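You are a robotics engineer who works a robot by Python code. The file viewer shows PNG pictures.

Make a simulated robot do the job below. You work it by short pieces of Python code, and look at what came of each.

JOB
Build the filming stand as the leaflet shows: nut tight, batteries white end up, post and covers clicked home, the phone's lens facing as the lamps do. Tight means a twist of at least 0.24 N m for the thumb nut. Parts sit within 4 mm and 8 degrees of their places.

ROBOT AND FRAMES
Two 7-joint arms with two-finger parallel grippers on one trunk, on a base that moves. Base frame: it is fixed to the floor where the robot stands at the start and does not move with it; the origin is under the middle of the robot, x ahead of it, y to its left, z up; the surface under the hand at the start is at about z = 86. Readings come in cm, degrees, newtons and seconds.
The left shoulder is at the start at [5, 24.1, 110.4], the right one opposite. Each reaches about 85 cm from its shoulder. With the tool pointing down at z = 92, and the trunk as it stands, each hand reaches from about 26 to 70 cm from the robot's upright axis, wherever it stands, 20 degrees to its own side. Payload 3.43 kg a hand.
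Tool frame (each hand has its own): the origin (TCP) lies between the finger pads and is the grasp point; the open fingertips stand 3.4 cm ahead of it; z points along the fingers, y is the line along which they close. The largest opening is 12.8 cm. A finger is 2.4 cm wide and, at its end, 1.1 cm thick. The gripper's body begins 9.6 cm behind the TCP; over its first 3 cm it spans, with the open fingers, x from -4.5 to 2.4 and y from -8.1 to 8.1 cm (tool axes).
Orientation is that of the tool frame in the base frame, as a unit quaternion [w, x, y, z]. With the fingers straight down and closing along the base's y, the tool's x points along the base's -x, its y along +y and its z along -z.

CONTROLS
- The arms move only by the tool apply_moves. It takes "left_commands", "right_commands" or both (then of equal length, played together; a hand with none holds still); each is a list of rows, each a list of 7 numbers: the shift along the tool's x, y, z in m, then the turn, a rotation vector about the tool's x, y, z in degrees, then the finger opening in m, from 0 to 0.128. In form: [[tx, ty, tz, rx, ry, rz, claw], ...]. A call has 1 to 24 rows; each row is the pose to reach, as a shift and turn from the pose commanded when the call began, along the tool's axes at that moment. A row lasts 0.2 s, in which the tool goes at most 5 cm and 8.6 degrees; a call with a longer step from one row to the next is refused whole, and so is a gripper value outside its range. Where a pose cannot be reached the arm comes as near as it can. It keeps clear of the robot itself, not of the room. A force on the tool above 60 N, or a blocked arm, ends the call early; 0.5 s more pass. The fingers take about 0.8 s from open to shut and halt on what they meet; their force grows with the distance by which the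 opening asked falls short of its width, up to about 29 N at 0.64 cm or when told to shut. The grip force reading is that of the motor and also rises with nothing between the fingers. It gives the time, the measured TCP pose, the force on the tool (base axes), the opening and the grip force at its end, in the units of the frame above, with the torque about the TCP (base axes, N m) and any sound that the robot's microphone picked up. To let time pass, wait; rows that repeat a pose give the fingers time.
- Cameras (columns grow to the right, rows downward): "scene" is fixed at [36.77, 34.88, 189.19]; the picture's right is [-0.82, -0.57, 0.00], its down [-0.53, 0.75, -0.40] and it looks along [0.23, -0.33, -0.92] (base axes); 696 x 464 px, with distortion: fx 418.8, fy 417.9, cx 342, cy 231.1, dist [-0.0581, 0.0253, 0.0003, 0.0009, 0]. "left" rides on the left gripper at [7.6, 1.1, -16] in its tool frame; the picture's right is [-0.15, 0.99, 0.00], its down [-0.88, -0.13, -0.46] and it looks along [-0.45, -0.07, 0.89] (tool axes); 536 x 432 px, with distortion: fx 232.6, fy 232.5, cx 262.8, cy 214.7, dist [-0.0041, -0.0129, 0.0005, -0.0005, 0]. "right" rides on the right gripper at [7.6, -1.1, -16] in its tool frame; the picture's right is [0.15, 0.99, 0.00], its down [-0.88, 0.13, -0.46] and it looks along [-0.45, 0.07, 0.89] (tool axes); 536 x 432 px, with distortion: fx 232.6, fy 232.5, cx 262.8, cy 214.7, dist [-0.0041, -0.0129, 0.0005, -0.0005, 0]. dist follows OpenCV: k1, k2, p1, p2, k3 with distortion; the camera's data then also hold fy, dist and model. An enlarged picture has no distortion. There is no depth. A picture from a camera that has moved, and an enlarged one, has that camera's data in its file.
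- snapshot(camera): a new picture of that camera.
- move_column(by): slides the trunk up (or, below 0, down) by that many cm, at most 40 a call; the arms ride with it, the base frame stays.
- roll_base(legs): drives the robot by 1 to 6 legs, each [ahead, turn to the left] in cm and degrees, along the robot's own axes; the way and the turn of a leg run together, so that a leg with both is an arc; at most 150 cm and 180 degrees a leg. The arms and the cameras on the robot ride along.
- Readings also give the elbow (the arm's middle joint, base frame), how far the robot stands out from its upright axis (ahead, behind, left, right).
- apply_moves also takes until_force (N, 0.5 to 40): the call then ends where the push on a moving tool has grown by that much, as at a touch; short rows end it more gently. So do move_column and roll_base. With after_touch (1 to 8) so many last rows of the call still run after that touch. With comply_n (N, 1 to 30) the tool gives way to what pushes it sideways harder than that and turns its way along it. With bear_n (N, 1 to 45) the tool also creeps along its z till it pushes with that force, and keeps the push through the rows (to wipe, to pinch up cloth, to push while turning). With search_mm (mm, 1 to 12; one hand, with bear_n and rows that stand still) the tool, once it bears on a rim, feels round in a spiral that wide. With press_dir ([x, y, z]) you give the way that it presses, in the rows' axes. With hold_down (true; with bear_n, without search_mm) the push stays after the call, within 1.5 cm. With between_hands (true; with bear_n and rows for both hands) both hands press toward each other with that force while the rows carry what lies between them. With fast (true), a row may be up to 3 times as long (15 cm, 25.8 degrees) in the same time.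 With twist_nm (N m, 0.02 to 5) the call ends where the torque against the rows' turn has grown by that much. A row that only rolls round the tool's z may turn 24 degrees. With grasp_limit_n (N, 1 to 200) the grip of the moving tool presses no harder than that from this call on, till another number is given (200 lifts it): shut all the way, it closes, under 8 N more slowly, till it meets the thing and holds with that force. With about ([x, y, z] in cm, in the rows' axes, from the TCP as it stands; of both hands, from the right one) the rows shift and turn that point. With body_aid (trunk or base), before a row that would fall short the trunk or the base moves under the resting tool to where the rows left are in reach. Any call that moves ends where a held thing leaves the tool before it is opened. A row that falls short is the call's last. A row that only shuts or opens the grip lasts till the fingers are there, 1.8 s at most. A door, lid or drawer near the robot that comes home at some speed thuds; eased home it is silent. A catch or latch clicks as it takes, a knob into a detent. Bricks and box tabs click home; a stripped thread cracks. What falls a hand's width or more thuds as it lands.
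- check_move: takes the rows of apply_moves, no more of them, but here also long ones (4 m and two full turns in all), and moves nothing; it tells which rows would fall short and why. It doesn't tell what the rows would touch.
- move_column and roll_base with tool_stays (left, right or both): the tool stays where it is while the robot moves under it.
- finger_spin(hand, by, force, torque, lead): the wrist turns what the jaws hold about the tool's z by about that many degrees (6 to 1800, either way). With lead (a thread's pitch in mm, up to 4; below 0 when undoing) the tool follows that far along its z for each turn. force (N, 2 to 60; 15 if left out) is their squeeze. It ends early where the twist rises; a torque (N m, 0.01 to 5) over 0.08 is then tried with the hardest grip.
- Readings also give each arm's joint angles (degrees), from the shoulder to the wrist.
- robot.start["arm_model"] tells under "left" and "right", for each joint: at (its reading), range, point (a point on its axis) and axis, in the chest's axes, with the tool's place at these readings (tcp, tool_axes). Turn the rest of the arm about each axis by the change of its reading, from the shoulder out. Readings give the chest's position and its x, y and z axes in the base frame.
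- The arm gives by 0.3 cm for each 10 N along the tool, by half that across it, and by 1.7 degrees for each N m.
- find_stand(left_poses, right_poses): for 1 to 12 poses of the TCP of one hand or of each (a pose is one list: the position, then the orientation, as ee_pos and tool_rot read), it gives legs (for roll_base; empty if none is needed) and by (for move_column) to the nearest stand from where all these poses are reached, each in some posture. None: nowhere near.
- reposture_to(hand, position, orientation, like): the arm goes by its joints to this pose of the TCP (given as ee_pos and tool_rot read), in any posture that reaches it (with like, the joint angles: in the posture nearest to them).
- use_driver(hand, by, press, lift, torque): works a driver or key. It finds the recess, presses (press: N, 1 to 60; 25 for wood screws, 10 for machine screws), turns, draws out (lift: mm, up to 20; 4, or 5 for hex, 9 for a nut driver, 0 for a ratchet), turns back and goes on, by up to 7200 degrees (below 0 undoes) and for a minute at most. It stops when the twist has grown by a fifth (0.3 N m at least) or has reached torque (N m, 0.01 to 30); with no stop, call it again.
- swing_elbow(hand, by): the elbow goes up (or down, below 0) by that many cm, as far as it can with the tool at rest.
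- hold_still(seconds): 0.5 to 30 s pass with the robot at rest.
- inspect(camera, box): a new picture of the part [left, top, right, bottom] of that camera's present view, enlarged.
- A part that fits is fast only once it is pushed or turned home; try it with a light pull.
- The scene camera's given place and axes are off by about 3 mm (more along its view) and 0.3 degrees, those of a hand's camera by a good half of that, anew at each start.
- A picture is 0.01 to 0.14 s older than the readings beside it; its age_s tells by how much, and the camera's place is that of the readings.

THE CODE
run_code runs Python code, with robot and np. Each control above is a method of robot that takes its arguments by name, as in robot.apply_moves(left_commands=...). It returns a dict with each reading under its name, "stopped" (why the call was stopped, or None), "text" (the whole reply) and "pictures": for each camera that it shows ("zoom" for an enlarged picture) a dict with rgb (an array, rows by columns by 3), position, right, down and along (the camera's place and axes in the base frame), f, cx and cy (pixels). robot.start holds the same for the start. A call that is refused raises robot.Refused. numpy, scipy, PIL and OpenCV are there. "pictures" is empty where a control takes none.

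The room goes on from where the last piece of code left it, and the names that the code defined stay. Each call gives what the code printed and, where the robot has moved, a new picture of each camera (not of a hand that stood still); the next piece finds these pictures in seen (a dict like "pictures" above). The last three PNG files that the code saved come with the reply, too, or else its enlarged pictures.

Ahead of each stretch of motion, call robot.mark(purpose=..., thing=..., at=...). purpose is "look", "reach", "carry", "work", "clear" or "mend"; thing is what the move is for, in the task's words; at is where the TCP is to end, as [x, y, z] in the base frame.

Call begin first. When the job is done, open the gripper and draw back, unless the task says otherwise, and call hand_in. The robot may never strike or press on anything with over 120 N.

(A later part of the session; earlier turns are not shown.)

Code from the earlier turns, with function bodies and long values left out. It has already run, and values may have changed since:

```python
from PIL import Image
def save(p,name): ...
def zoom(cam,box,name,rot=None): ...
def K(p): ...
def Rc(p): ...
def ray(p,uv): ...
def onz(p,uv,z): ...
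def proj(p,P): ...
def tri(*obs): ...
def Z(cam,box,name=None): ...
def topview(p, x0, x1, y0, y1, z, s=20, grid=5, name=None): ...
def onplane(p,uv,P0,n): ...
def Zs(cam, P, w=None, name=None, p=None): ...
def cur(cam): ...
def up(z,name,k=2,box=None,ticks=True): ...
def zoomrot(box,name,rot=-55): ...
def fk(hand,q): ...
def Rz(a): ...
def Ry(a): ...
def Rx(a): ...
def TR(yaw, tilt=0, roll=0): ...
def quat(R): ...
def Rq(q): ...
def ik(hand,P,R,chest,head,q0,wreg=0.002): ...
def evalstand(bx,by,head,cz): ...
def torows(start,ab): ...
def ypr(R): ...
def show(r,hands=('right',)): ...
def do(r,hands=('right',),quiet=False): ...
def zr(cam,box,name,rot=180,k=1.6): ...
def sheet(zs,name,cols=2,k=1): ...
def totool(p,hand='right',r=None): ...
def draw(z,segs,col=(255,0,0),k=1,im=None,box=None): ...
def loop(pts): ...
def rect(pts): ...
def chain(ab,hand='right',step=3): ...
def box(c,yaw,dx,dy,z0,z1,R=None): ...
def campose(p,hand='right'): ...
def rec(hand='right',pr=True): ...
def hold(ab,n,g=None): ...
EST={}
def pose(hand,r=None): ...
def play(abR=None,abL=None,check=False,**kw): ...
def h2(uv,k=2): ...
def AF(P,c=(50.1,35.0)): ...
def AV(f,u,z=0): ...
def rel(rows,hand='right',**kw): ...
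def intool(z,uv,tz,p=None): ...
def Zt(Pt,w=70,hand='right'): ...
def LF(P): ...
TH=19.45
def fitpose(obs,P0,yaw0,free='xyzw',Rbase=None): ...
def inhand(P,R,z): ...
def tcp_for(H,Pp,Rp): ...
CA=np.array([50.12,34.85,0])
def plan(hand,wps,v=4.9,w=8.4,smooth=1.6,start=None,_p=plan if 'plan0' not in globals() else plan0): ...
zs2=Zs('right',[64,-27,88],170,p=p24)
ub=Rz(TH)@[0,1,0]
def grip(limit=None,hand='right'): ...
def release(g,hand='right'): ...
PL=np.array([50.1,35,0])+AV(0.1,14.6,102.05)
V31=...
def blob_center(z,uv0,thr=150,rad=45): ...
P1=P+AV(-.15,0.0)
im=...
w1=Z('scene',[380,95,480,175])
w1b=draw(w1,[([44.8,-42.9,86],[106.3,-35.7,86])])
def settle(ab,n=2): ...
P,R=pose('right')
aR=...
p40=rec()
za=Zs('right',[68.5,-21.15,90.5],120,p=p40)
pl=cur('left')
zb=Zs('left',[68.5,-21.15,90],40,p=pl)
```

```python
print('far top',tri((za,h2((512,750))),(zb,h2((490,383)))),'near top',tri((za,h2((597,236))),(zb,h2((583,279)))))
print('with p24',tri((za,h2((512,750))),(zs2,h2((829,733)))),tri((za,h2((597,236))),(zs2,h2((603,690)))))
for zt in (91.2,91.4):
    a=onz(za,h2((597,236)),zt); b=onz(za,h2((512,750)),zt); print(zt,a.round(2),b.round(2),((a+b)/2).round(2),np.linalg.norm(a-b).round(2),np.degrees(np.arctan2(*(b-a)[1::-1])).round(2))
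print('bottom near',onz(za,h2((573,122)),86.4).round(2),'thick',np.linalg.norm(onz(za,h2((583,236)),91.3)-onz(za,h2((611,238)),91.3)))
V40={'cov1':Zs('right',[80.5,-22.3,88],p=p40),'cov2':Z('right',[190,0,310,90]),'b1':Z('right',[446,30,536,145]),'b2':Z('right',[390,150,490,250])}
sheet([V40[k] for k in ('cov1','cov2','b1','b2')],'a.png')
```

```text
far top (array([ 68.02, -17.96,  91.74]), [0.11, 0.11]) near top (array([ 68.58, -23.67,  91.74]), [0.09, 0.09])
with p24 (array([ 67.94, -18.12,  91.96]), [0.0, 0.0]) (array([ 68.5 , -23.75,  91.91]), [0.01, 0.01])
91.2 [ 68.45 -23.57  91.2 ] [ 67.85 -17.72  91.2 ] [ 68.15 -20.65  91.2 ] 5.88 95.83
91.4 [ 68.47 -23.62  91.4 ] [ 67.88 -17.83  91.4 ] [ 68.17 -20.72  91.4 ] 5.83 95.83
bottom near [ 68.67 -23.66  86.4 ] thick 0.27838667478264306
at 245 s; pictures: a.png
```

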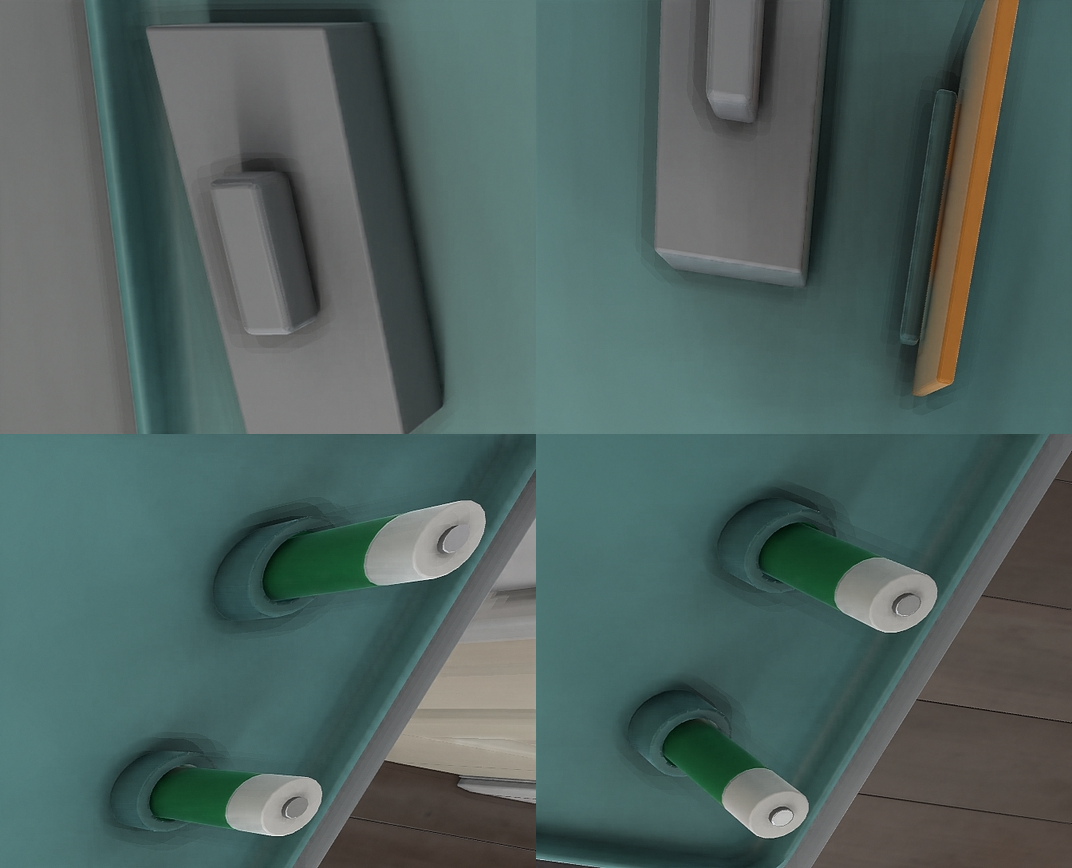

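```python
G=[68.35,-20.77]
aR=plan('right',[dict(P=[*G,94.0],R=TR(95.85),g=1.6,v=.9)],smooth=1)
r=play(settle(aR,1)); p41=rec()
za=Zt([0,0,3.5],120); up(za,'a.png')
```

```text
right t 245.9 P [ 68.49 -21.14  94.03] ypr [95.75  0.01  0.16] F [0.4, -0.4, -0.2] M [-0.03, 0.0, 0.0] gap 1.62 gf 0.1 q [80.0, 93.4, -85.7, 86.1, 91.0, -84.5, -84.3] elb [38.77, -25.01, 120.54]
TEXT ["right joints allow a turn about the tool's z of: [250.0, -80.0]", 'stops so far: 1, the hardest at 74 N']
camTCP [ 68.33 -20.94  94.02] [95.71  0.11  0.17]
at 246 s; pictures: scene, right, a.png
```

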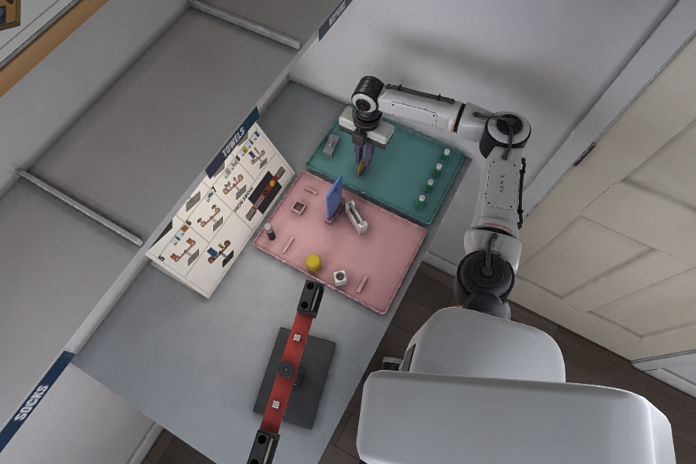

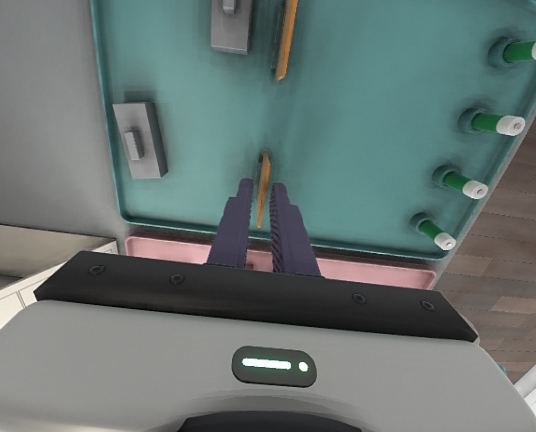

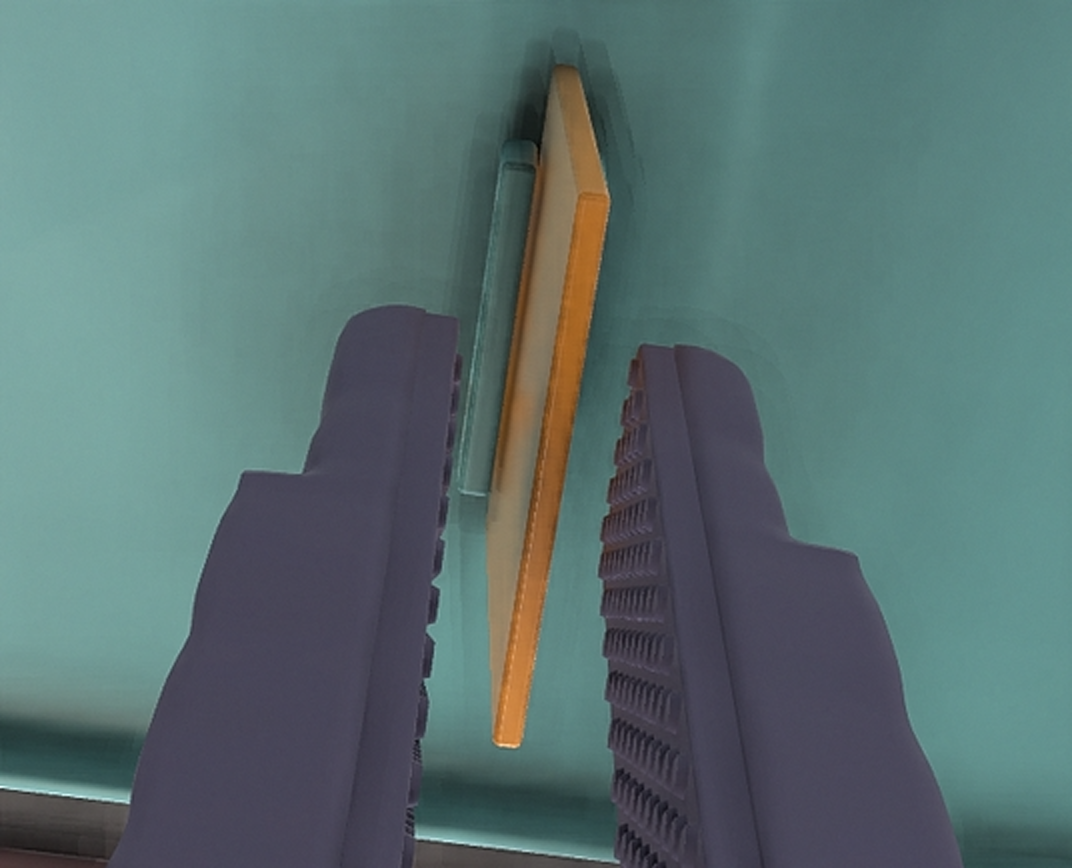

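```python
print(intool(za,h2((595,194)),2.45).round(2),intool(za,h2((508,746)),2.45).round(2),intool(za,h2((567,67)),7.62).round(2))
r=grip(14); rec()
robot.mark(purpose='carry',thing='filter',at=list(PL+AV(-1.98,0,7.9)))
P,R=pose('right')
r=play(plan('right',[dict(P=P+[0,0,2.2],v=.8)],smooth=1)); p42=rec()
za=Zt([0,0,3.5],120); up(za,'a.png')
pl=cur('left'); zb=Zs('left',[68.5,-21.15,92],40,p=pl); up(zb,'b.png')
```

```text
[2.81 0.17 2.45] [-2.99  0.18  2.45] [ 2.83 -0.04  7.62]
right t 247.1 P [ 68.49 -21.14  94.04] ypr [95.75  0.01  0.16] F [-0.5, 0.0, -0.3] M [-0.01, 0.02, 0.0] gap 0.2 gf 14.8 q [80.0, 93.4, -85.7, 86.1, 91.0, -84.5, -84.3] elb [38.77, -25.01, 120.54]
TEXT ["right joints allow a turn about the tool's z of: [250.0, -80.0]", 'stops so far: 1, the hardest at 74 N']
camTCP [ 68.33 -20.94  94.03] [95.71  0.12  0.16]
right t 248.2 P [ 68.35 -21.04  96.33] ypr [95.68  0.01  0.16] F [-0.4, 0.2, -0.1] M [0.05, 0.03, 0.03] gap 0.2 gf 15.2 q [81.4, 93.6, -83.1, 86.3, 90.7, -88.5, -84.3] elb [38.76, -25.18, 120.5]
TEXT ["right joints allow a turn about the tool's z of: [250.0, -80.0]", 'stops so far: 1, the hardest at 74 N']
camTCP [ 68.5  -21.    96.28] [95.65  0.08  0.11]
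at 248 s; pictures: scene, right, a.png, b.png
```

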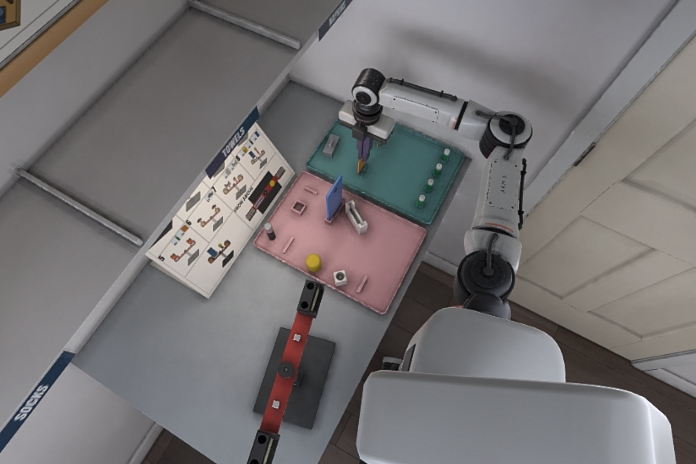

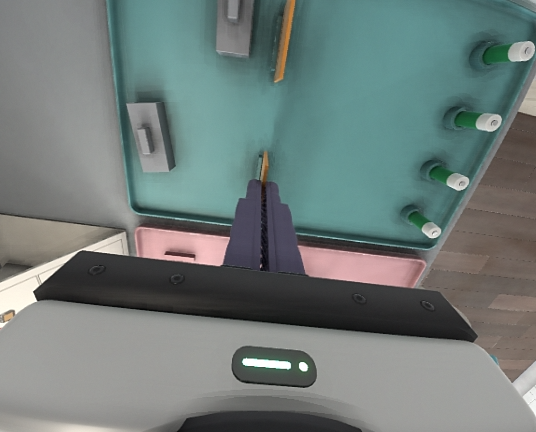

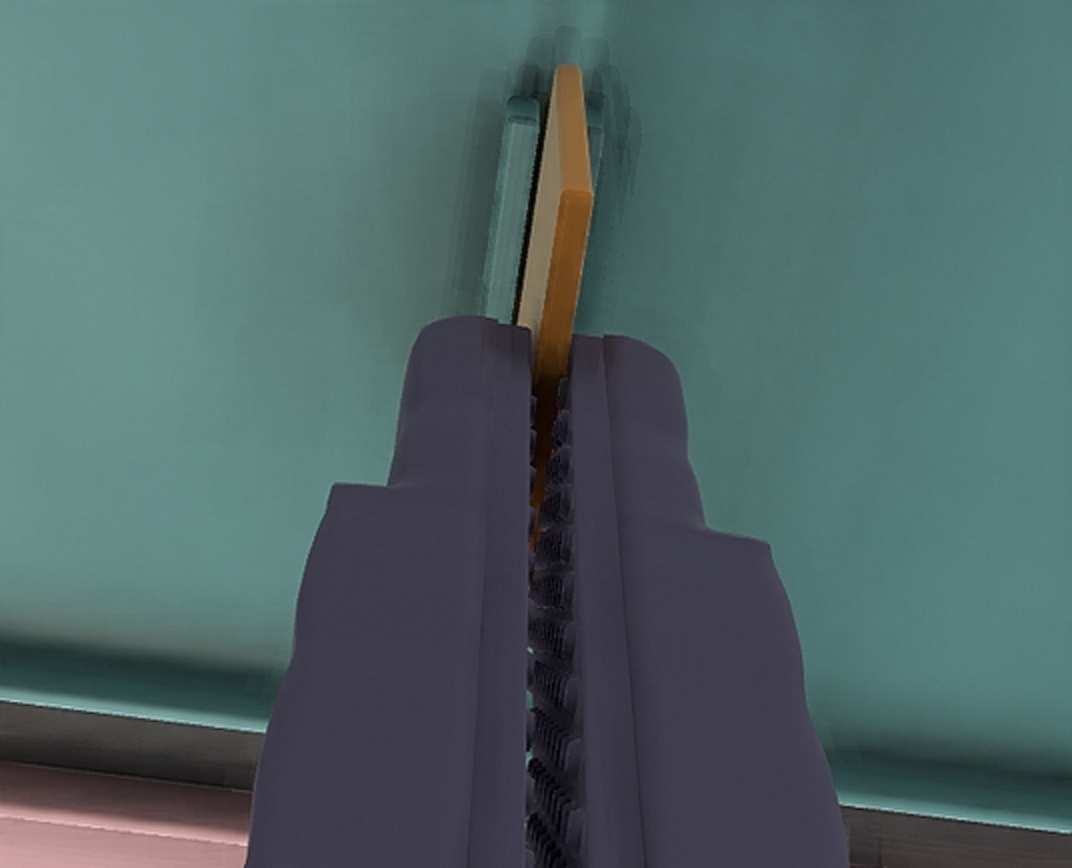

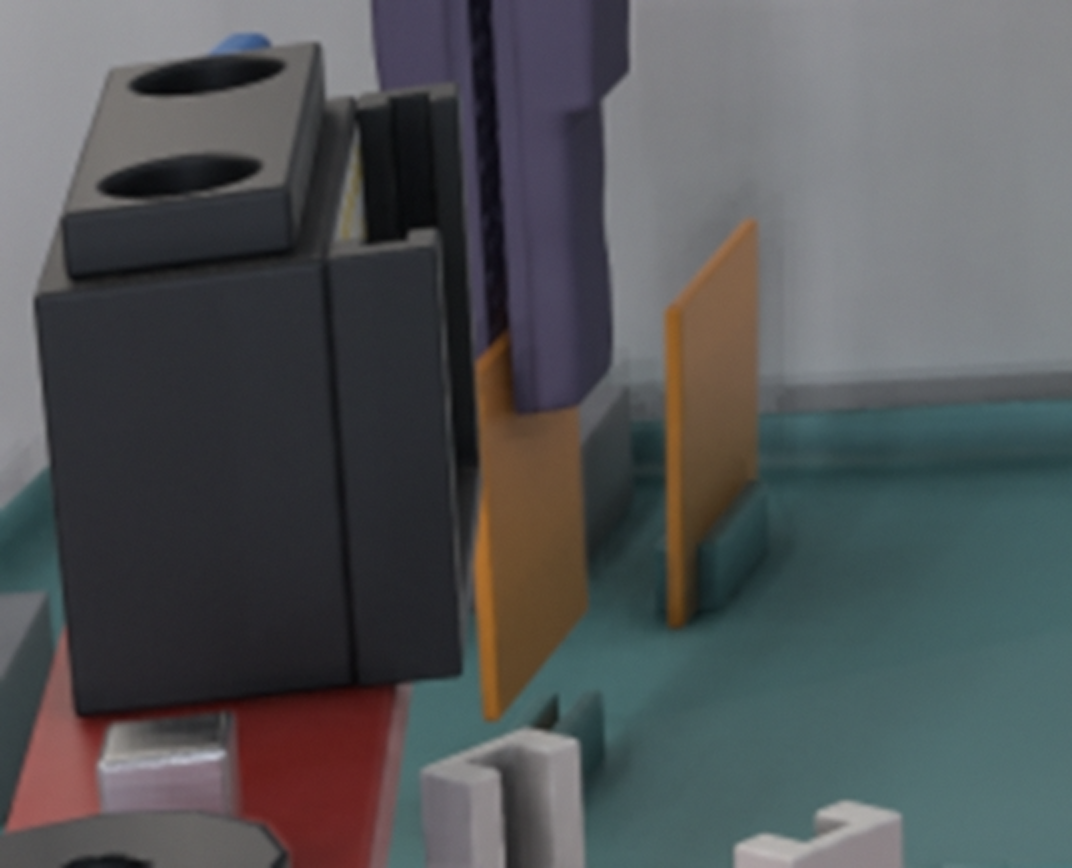

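```python
print(intool(za,h2((576,192)),2.45).round(2),intool(za,h2((569,67)),7.62).round(2))
PL=np.array([50.1,35,0])+AV(0.08,14.55,102.1)
Pg=PL+AV(-1.98,-0.08,3.7+7.62)
P,R=pose('right')
aR=plan('right',[dict(P=[66.5,-19,103],R=TR(96),v=4),dict(P=[59,-3,114.5],R=TR(100)),dict(P=[49.5,28,116.5],R=TR(106)),dict(P=Pg+[0,0,2.6],R=TR(TH+90)),dict(P=Pg+[0,0,.5],v=.9)])
aR=settle(aR); play(aR,check=True)
r=play(aR); p43=rec()
za=Zt([0,0,5],120); up(za,'a.png')
pl=cur('left'); zb=Zs('left',PL+AV(-1.98,0,4.5),60,p=pl); up(zb,'b.png')
```

```text
[ 2.8  -0.01  2.45] [ 2.83 -0.02  7.62]
23 rows right hand would fall short: row 14, 15, 16, 17, 18, 19, 20, 21, 22, 23 (row 14: joint 2 at its end (1 is at the shoulder); short by 3.5 cm and 1.0 degrees; another posture of the arm reaches the last pose; with body_aid the robot looks for a place from which the rows are in reach)
right t 253.7 P [ 49.77  26.35 116.04] ypr [105.78   0.16  -0.02] F [-0.2, 0.2, -0.4] M [0.0, 0.0, -0.04] gap 0.2 gf 15.3 q [-52.0, 146.7, 87.3, 115.2, 126.5, -93.0, -4.9] elb [53.98, -3.37, 136.79]
TEXT ['right hand out of reach, approached as far as the arm can: row 14 (row 14: joint 2 at its end (1 is at the shoulder); short by 3.7 cm and 1.0 degrees)', "right joints allow a turn about the tool's z of: [180.0, -170.0]", 'stops so far: 1, the hardest at 74 N']
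camTCP [ 49.78  26.46 116.01] [105.77   0.17   0.06]
at 254 s; pictures: scene, right, a.png, b.png
```

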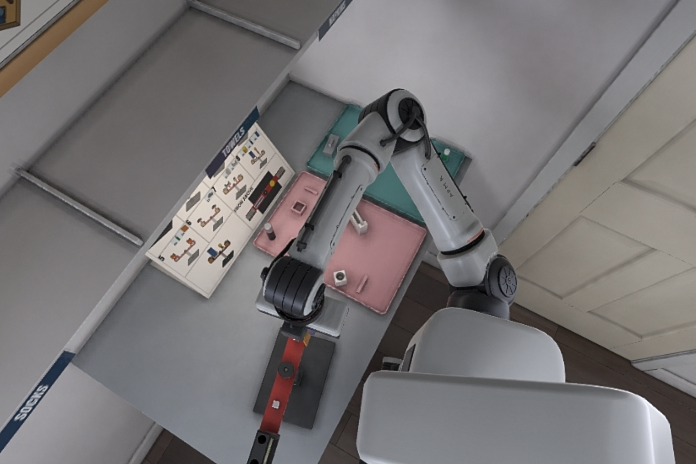

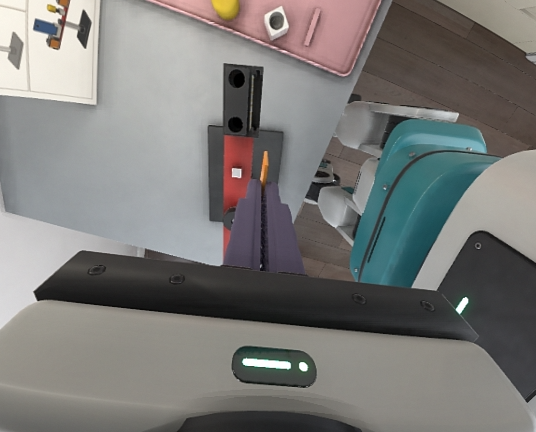

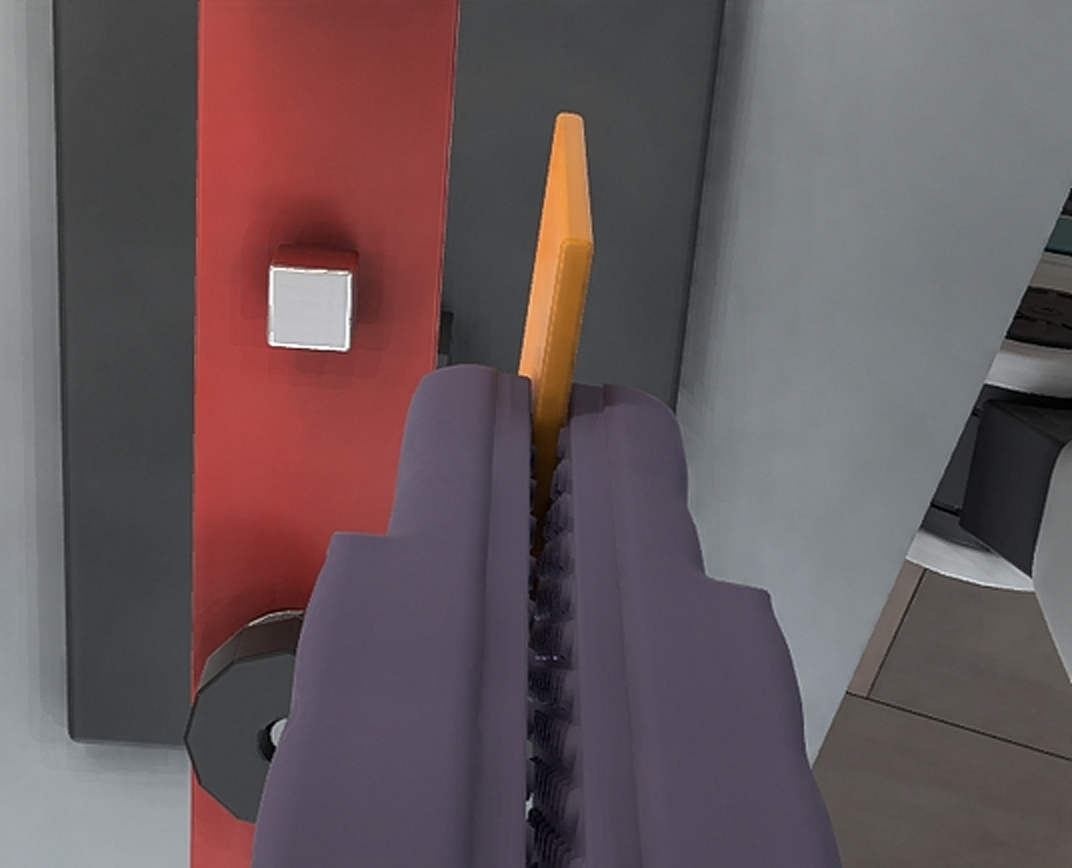

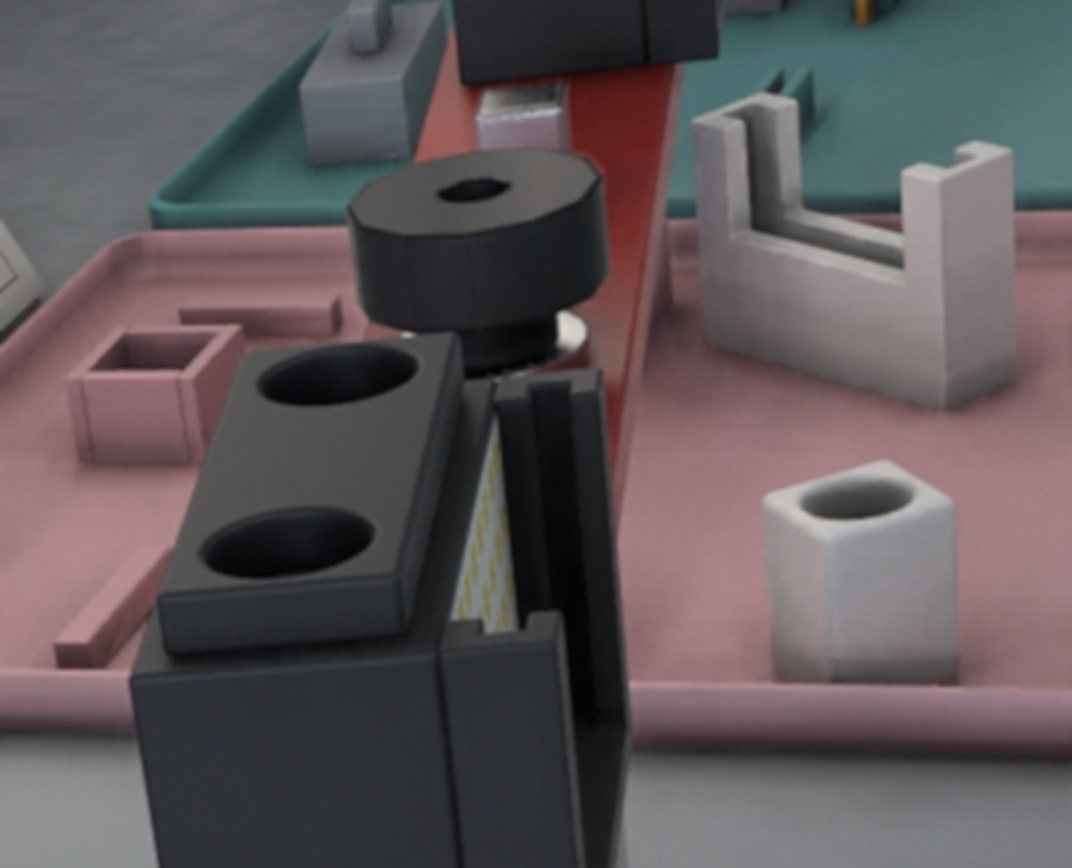

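```python
def ok(ab,hand='right'):
    n=len(ab); idx=np.unique(np.linspace(0,n-1,min(n,24)).round().astype(int))
    t=robot.check_move(**{hand+'_commands':torows(pose(hand),[ab[i] for i in idx])})['text']
    good='every row is in reach' in t
    if not good: print('CHECK',t)
    return good
def go(ab,**kw):
    assert ok(ab),'not in reach'
    return play(ab,**kw)
EST.pop('right',None)
PR=np.array([50.1,35,0])+AV(0.0,-15.05,102.1)
Pg=PR+AV(-1.98,-0.08,3.7+7.62)
aR=settle(plan('right',[dict(P=Pg+[0,0,2.3],R=TR(TH+90),v=3.5),dict(P=Pg+[0,0,.5],v=.9)]))
print(ok(aR+[(Pg+[0,0,-3.6],TR(TH+90),0)]))
chain(aR+[(Pg+[0,0,-3.6],TR(TH+90),0)])
```

```text
True
[ 50.3  25.6 116. ] 0.0 [-52. 145.  87. 116. 126. -94.  -6.] elb [ 54.  -4. 136.] wr [ 50.  25. 140.]
[ 53.3  20.1 114.9] 0.0 [-54. 134.  86. 119. 123. -97. -17.] elb [ 53. -10. 134.] wr [ 53.  20. 139.]
[ 53.3  20.1 113.9] 0.0 [-55. 133.  85. 120. 122. -96. -16.] elb [ 53. -10. 133.] wr [ 53.  20. 138.]
[ 53.3  20.1 109.8] 0.0 [-58. 132.  82. 125. 116. -92. -15.] elb [ 54. -10. 132.] wr [ 53.  20. 133.]
at 254 s; pictures: scene
```

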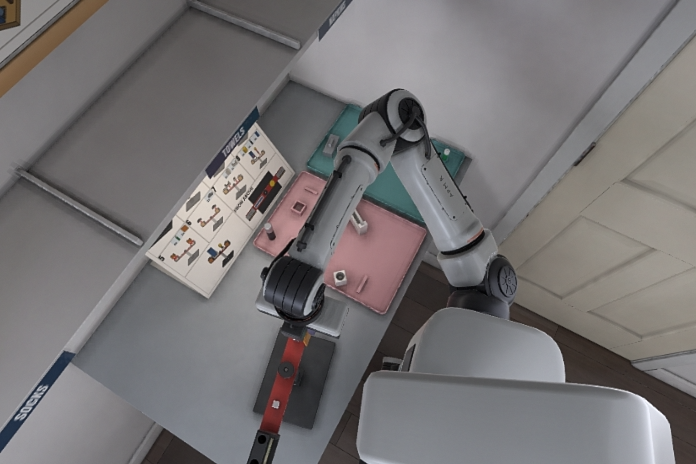

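```python
robot.mark(purpose='carry',thing='filter',at=list(Pg+[0,0,-3.4]))
r=go(aR); p43=rec()
za=Zt([0,0,5],120); up(za,'a.png')
pl=cur('left'); zb=Zs('left',PR+AV(-1.98,0,4.5),40,p=pl); up(zb,'b.png')
zc=Zt([2.8,-.5,7.8],45); up(zc,'c.png')
```

```text
right t 255.4 P [ 53.28  19.79 114.38] ypr [109.12  -0.09  -0.07] F [-0.2, -0.2, -0.5] M [0.0, 0.0, -0.01] gap 0.2 gf 15.2 q [-48.6, 133.5, 78.6, 120.3, 123.7, -92.8, -18.7] elb [52.06, -10.18, 135.19]
TEXT ["right joints allow a turn about the tool's z of: [210.0, -160.0]", 'stops so far: 1, the hardest at 74 N']
camTCP [ 53.41  20.01 114.29] [109.07  -0.09  -0.14]
at 255 s; pictures: scene, right, a.png, b.png, c.png
```

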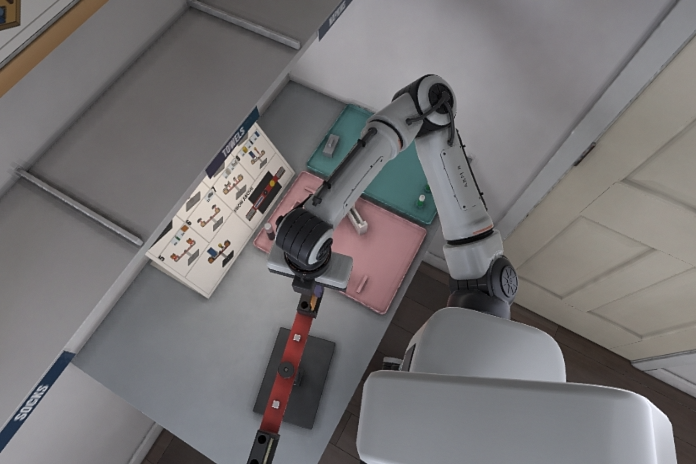

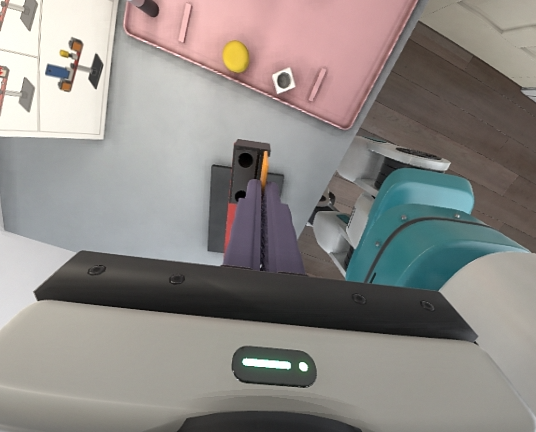

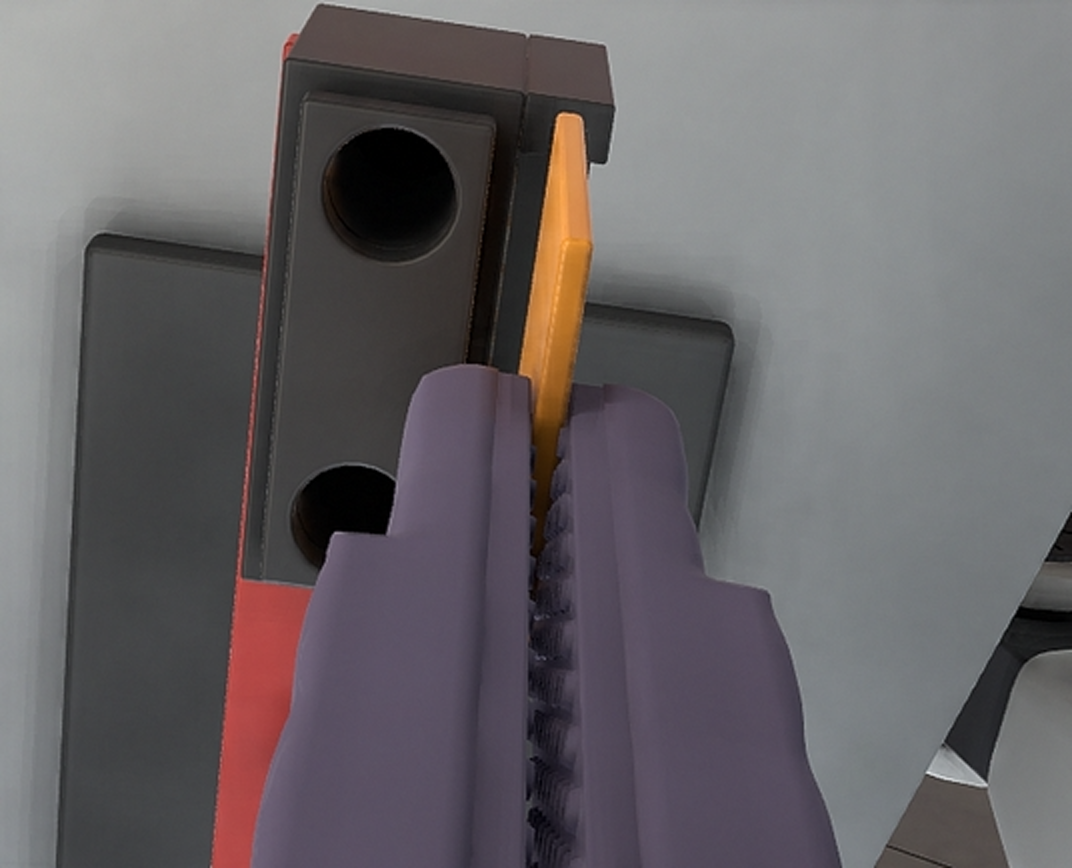

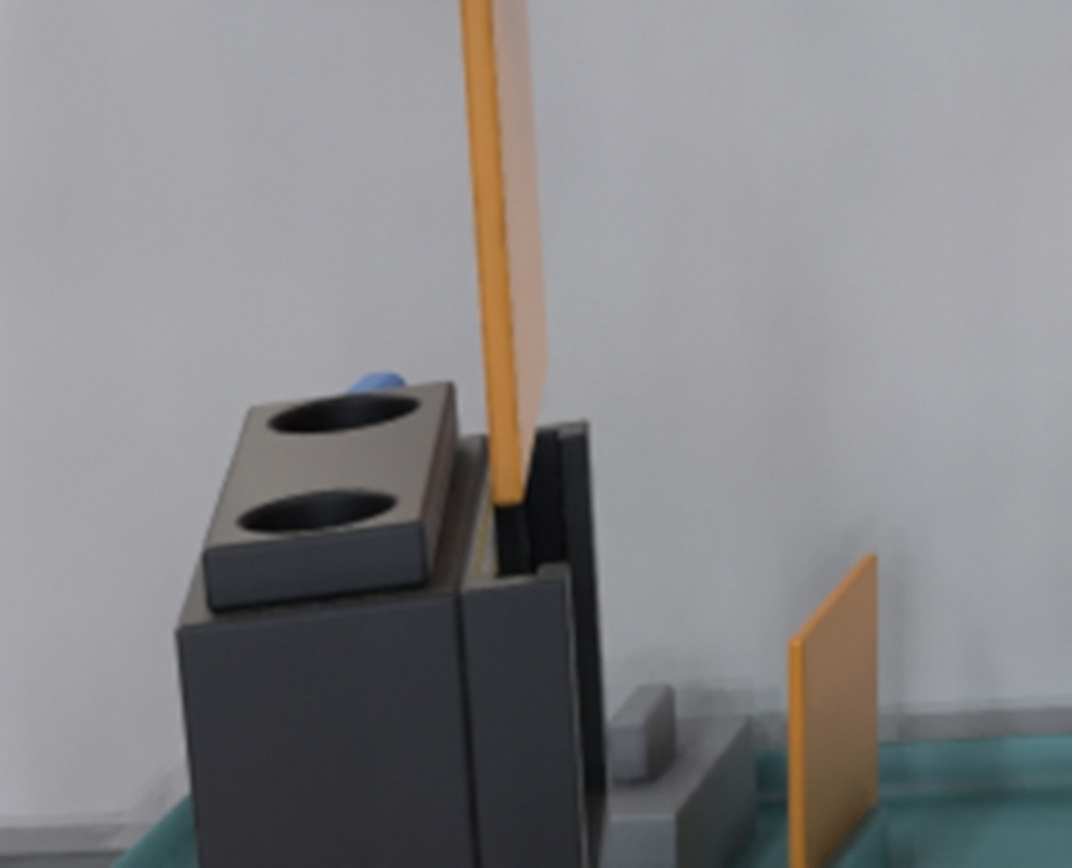

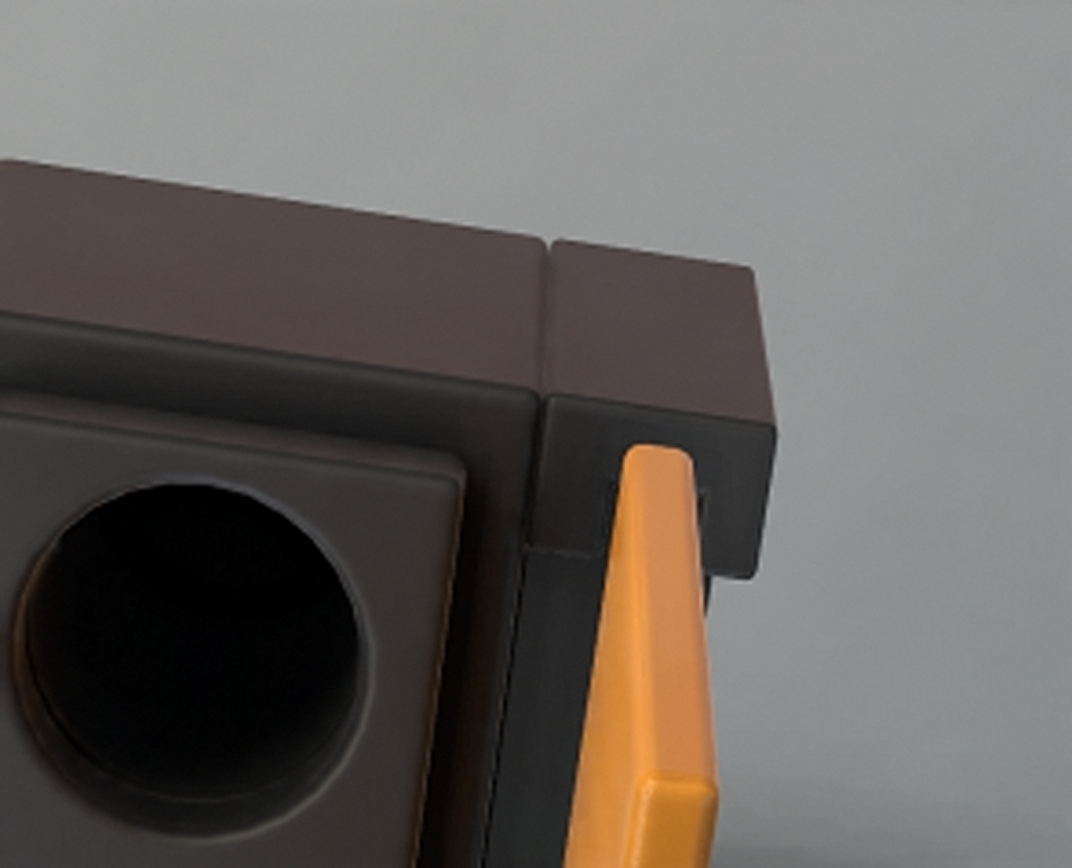

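```python
pts=[((285,58),(1.4,-3.3,3.7)),((525,92),(-1.4,-3.3,3.7)),((615,106),(-2.43,-3.3,3.7)),((319,4),(1.4,-3.3,0)),((605,44),(-2.43,-3.3,0)),((302,99),(1.1,-3,4.3)),((496,125),(-1.1,-3,4.3)),((390,194),(0,-2.07,4.3)),((239,578),(1.4,3.3,3.7))]
Pq,Rq_=fitpose([(za,h2(a),m) for a,m in pts],PR,TH,'xyzw'); print(AF(Pq))
Pq2,Rq2=fitpose([(za,h2(a),m) for a,m in pts],PR,TH,'xyw'); print(AF(Pq2))
Pc,Rcam=campose(p43)
def LFq(P,Pq=None,Rr=None): return (Rr.T@(P-Pq)).round(2)
for Pa,Ra in ((Pq,Rq_),(Pq2,Rq2)):
    print('filter bottom near',LFq(onz(zc,h2((658,448)),Pc[2]-7.62),Pa,Ra),'far',LFq(Pc+Rcam@[-2.97,-.02,7.62],Pa,Ra),'slot',[LFq(onz(zc,h2(a),Pa[2]+3.7),Pa,Ra) for a in [(617,481),(707,492)]])
print('left: slot',[AF(onplane(zb,h2(a),Pq+AV(0,2.62),ub)) for a in [(497,573),(541,567)]],'filter',AF(onplane(zb,h2((509,503)),Pq+AV(0,2.9),ub)),'rail corner',AF(onplane(zb,h2((566,579)),Pq+AV(0,3.3),ub)))
```

```text
fit [ 55.08  21.05 102.14] yaw 19.33 p 0.00 r 0.00 rms px 0.67
[  0.05 -14.81 102.14]
fit [ 55.08  21.06 102.1 ] yaw 19.33 p 0.00 r 0.00 rms px 0.68
[  0.05 -14.8  102.1 ]
filter bottom near [-1.9  -3.29  4.52] far [-1.87  2.53  4.52] slot [array([-1.77, -2.96,  3.7 ]), array([-2.17, -2.97,  3.7 ])]
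filter bottom near [-1.9  -3.3   4.57] far [-1.87  2.52  4.56] slot [array([-1.77, -2.96,  3.7 ]), array([-2.18, -2.97,  3.7 ])]
left: slot [array([ -1.73, -12.19, 106.05]), array([ -2.16, -12.19, 106.06])] filter [ -1.91 -11.91 106.72] rail corner [ -2.44 -11.51 106.08]
at 255 s; pictures: none, as the robot has not moved
```

```python
P,R=pose('right'); P1=P+AV(-.06,.39,-.6)
r=play(settle(plan('right',[dict(P=P1,R=Rz(.27)@R,t=2)],smooth=1),1)); p44=rec()
za=Zt([0,0,5],120)
pl=cur('left'); zb=Zs('left',PR+AV(-1.98,0,4.5),40,p=pl); up(zb,'b.png')
zc=Zt([2.8,-.5,7.8],45); up(zc,'c.png')
```

```text
right t 256.3 P [ 53.12  20.09 113.55] ypr [109.54  -0.09  -0.07] F [-0.3, -0.6, 0.2] M [-0.04, 0.0, -0.01] gap 0.2 gf 14.7 q [-49.1, 134.3, 78.2, 120.8, 123.2, -91.7, -18.4] elb [52.06, -9.64, 135.49]
TEXT ["right joints allow a turn about the tool's z of: [200.0, -160.0]", 'stops so far: 1, the hardest at 74 N']
camTCP [ 53.14  20.48 113.59] [109.59  -0.01   0.  ]
at 256 s; pictures: scene, right, b.png, c.png
```

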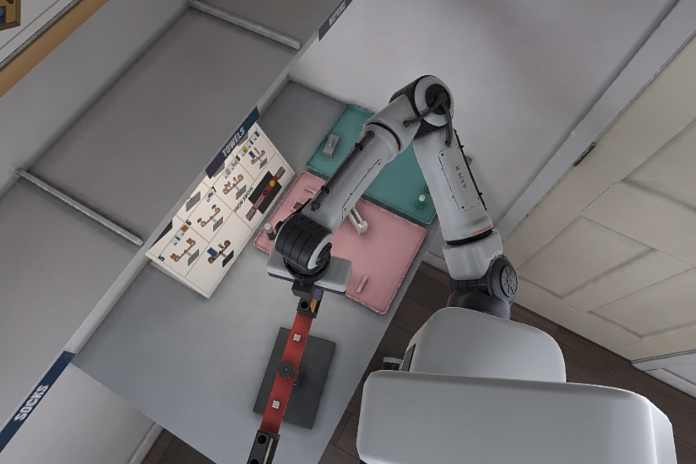

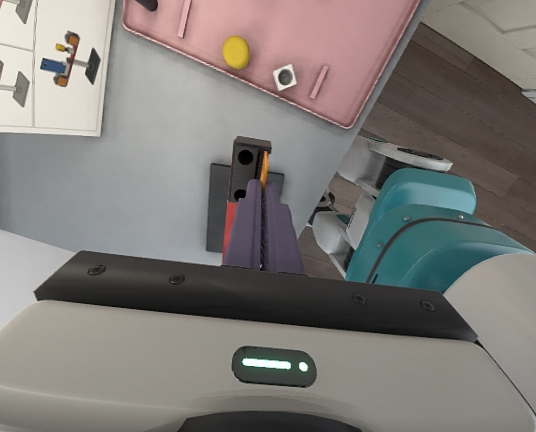

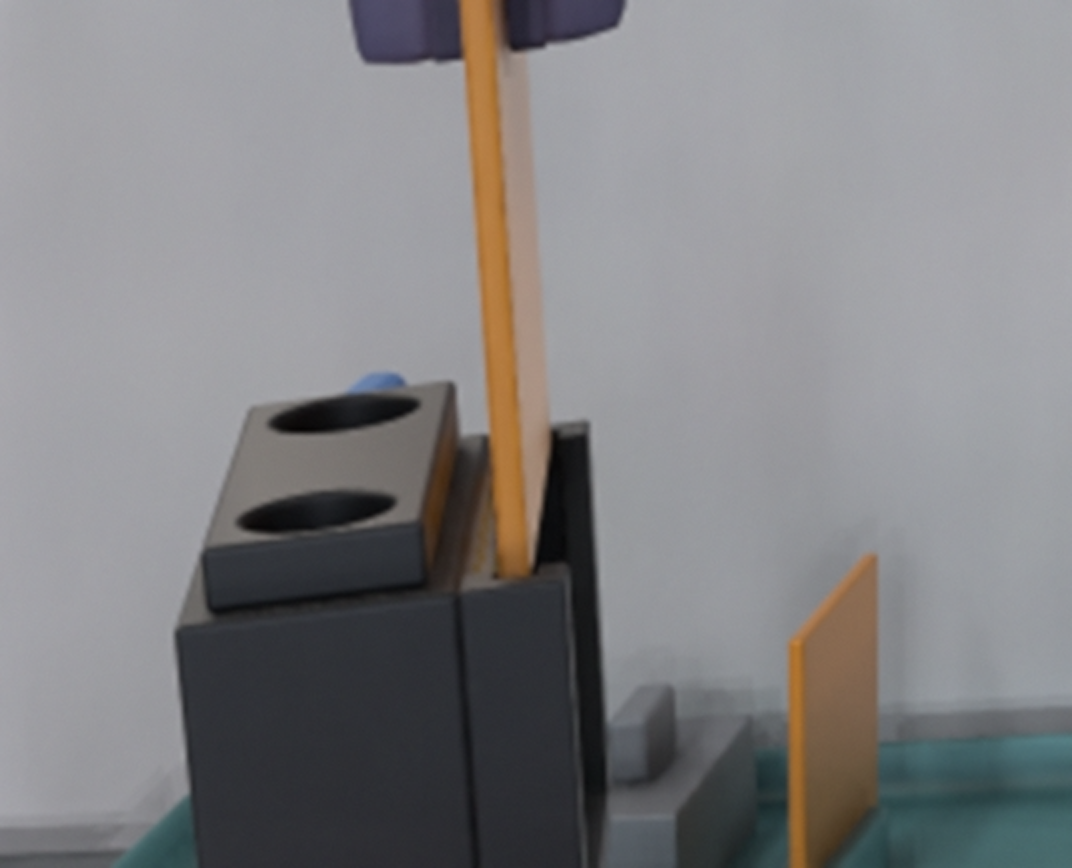

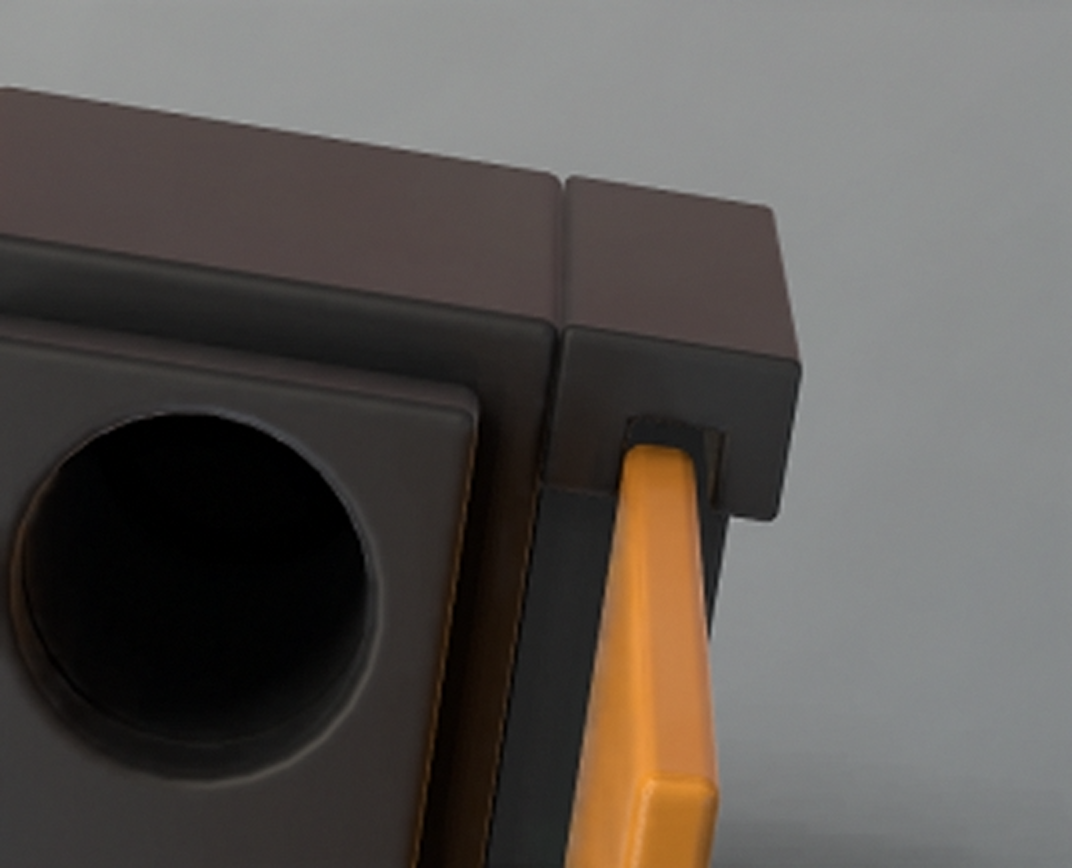

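```python
P,R=pose('right'); P1=P+AV(-.055,0)
r=play(plan('right',[dict(P=P1+[0,0,-.1],t=1),dict(P=P1+[0,0,-.7],v=.2),dict(P=P1+[0,0,-3.9],v=.3)],smooth=1),until_force=3.5); p45=rec()
pl=cur('left'); zb=Zs('left',PR+AV(-1.98,0,3.5),50,p=pl); up(zb,'b.png')
zc=Zt([1.5,-.5,4],90); up(zc,'c.png')
```

```text
right t 260.0 P [ 53.18  20.24 110.21] ypr [109.54  -0.09  -0.07] F [-0.4, -1.0, 0.6] M [0.05, 0.06, 0.0] gap 0.2 gf 15.1 q [-51.2, 133.7, 74.5, 124.3, 119.1, -86.9, -17.4] elb [52.71, -9.72, 134.61]
STOPPED stopped in row 16 (right hand): the force on the tool changed by as much as was asked; the commanded pose now lies on the row's line, as far along as the tool got
TEXT ["right joints allow a turn about the tool's z of: [200.0, -160.0]", 'stops so far: 1, the hardest at 74 N', "stopped in row 16 (right hand): the force on the tool changed by as much as was asked; the commanded pose now lies on the row's line, as far along as the tool got"]
camTCP [ 53.13  20.46 110.31] [109.56   0.    -0.09]
at 260 s; pictures: scene, right, b.png, c.png
```

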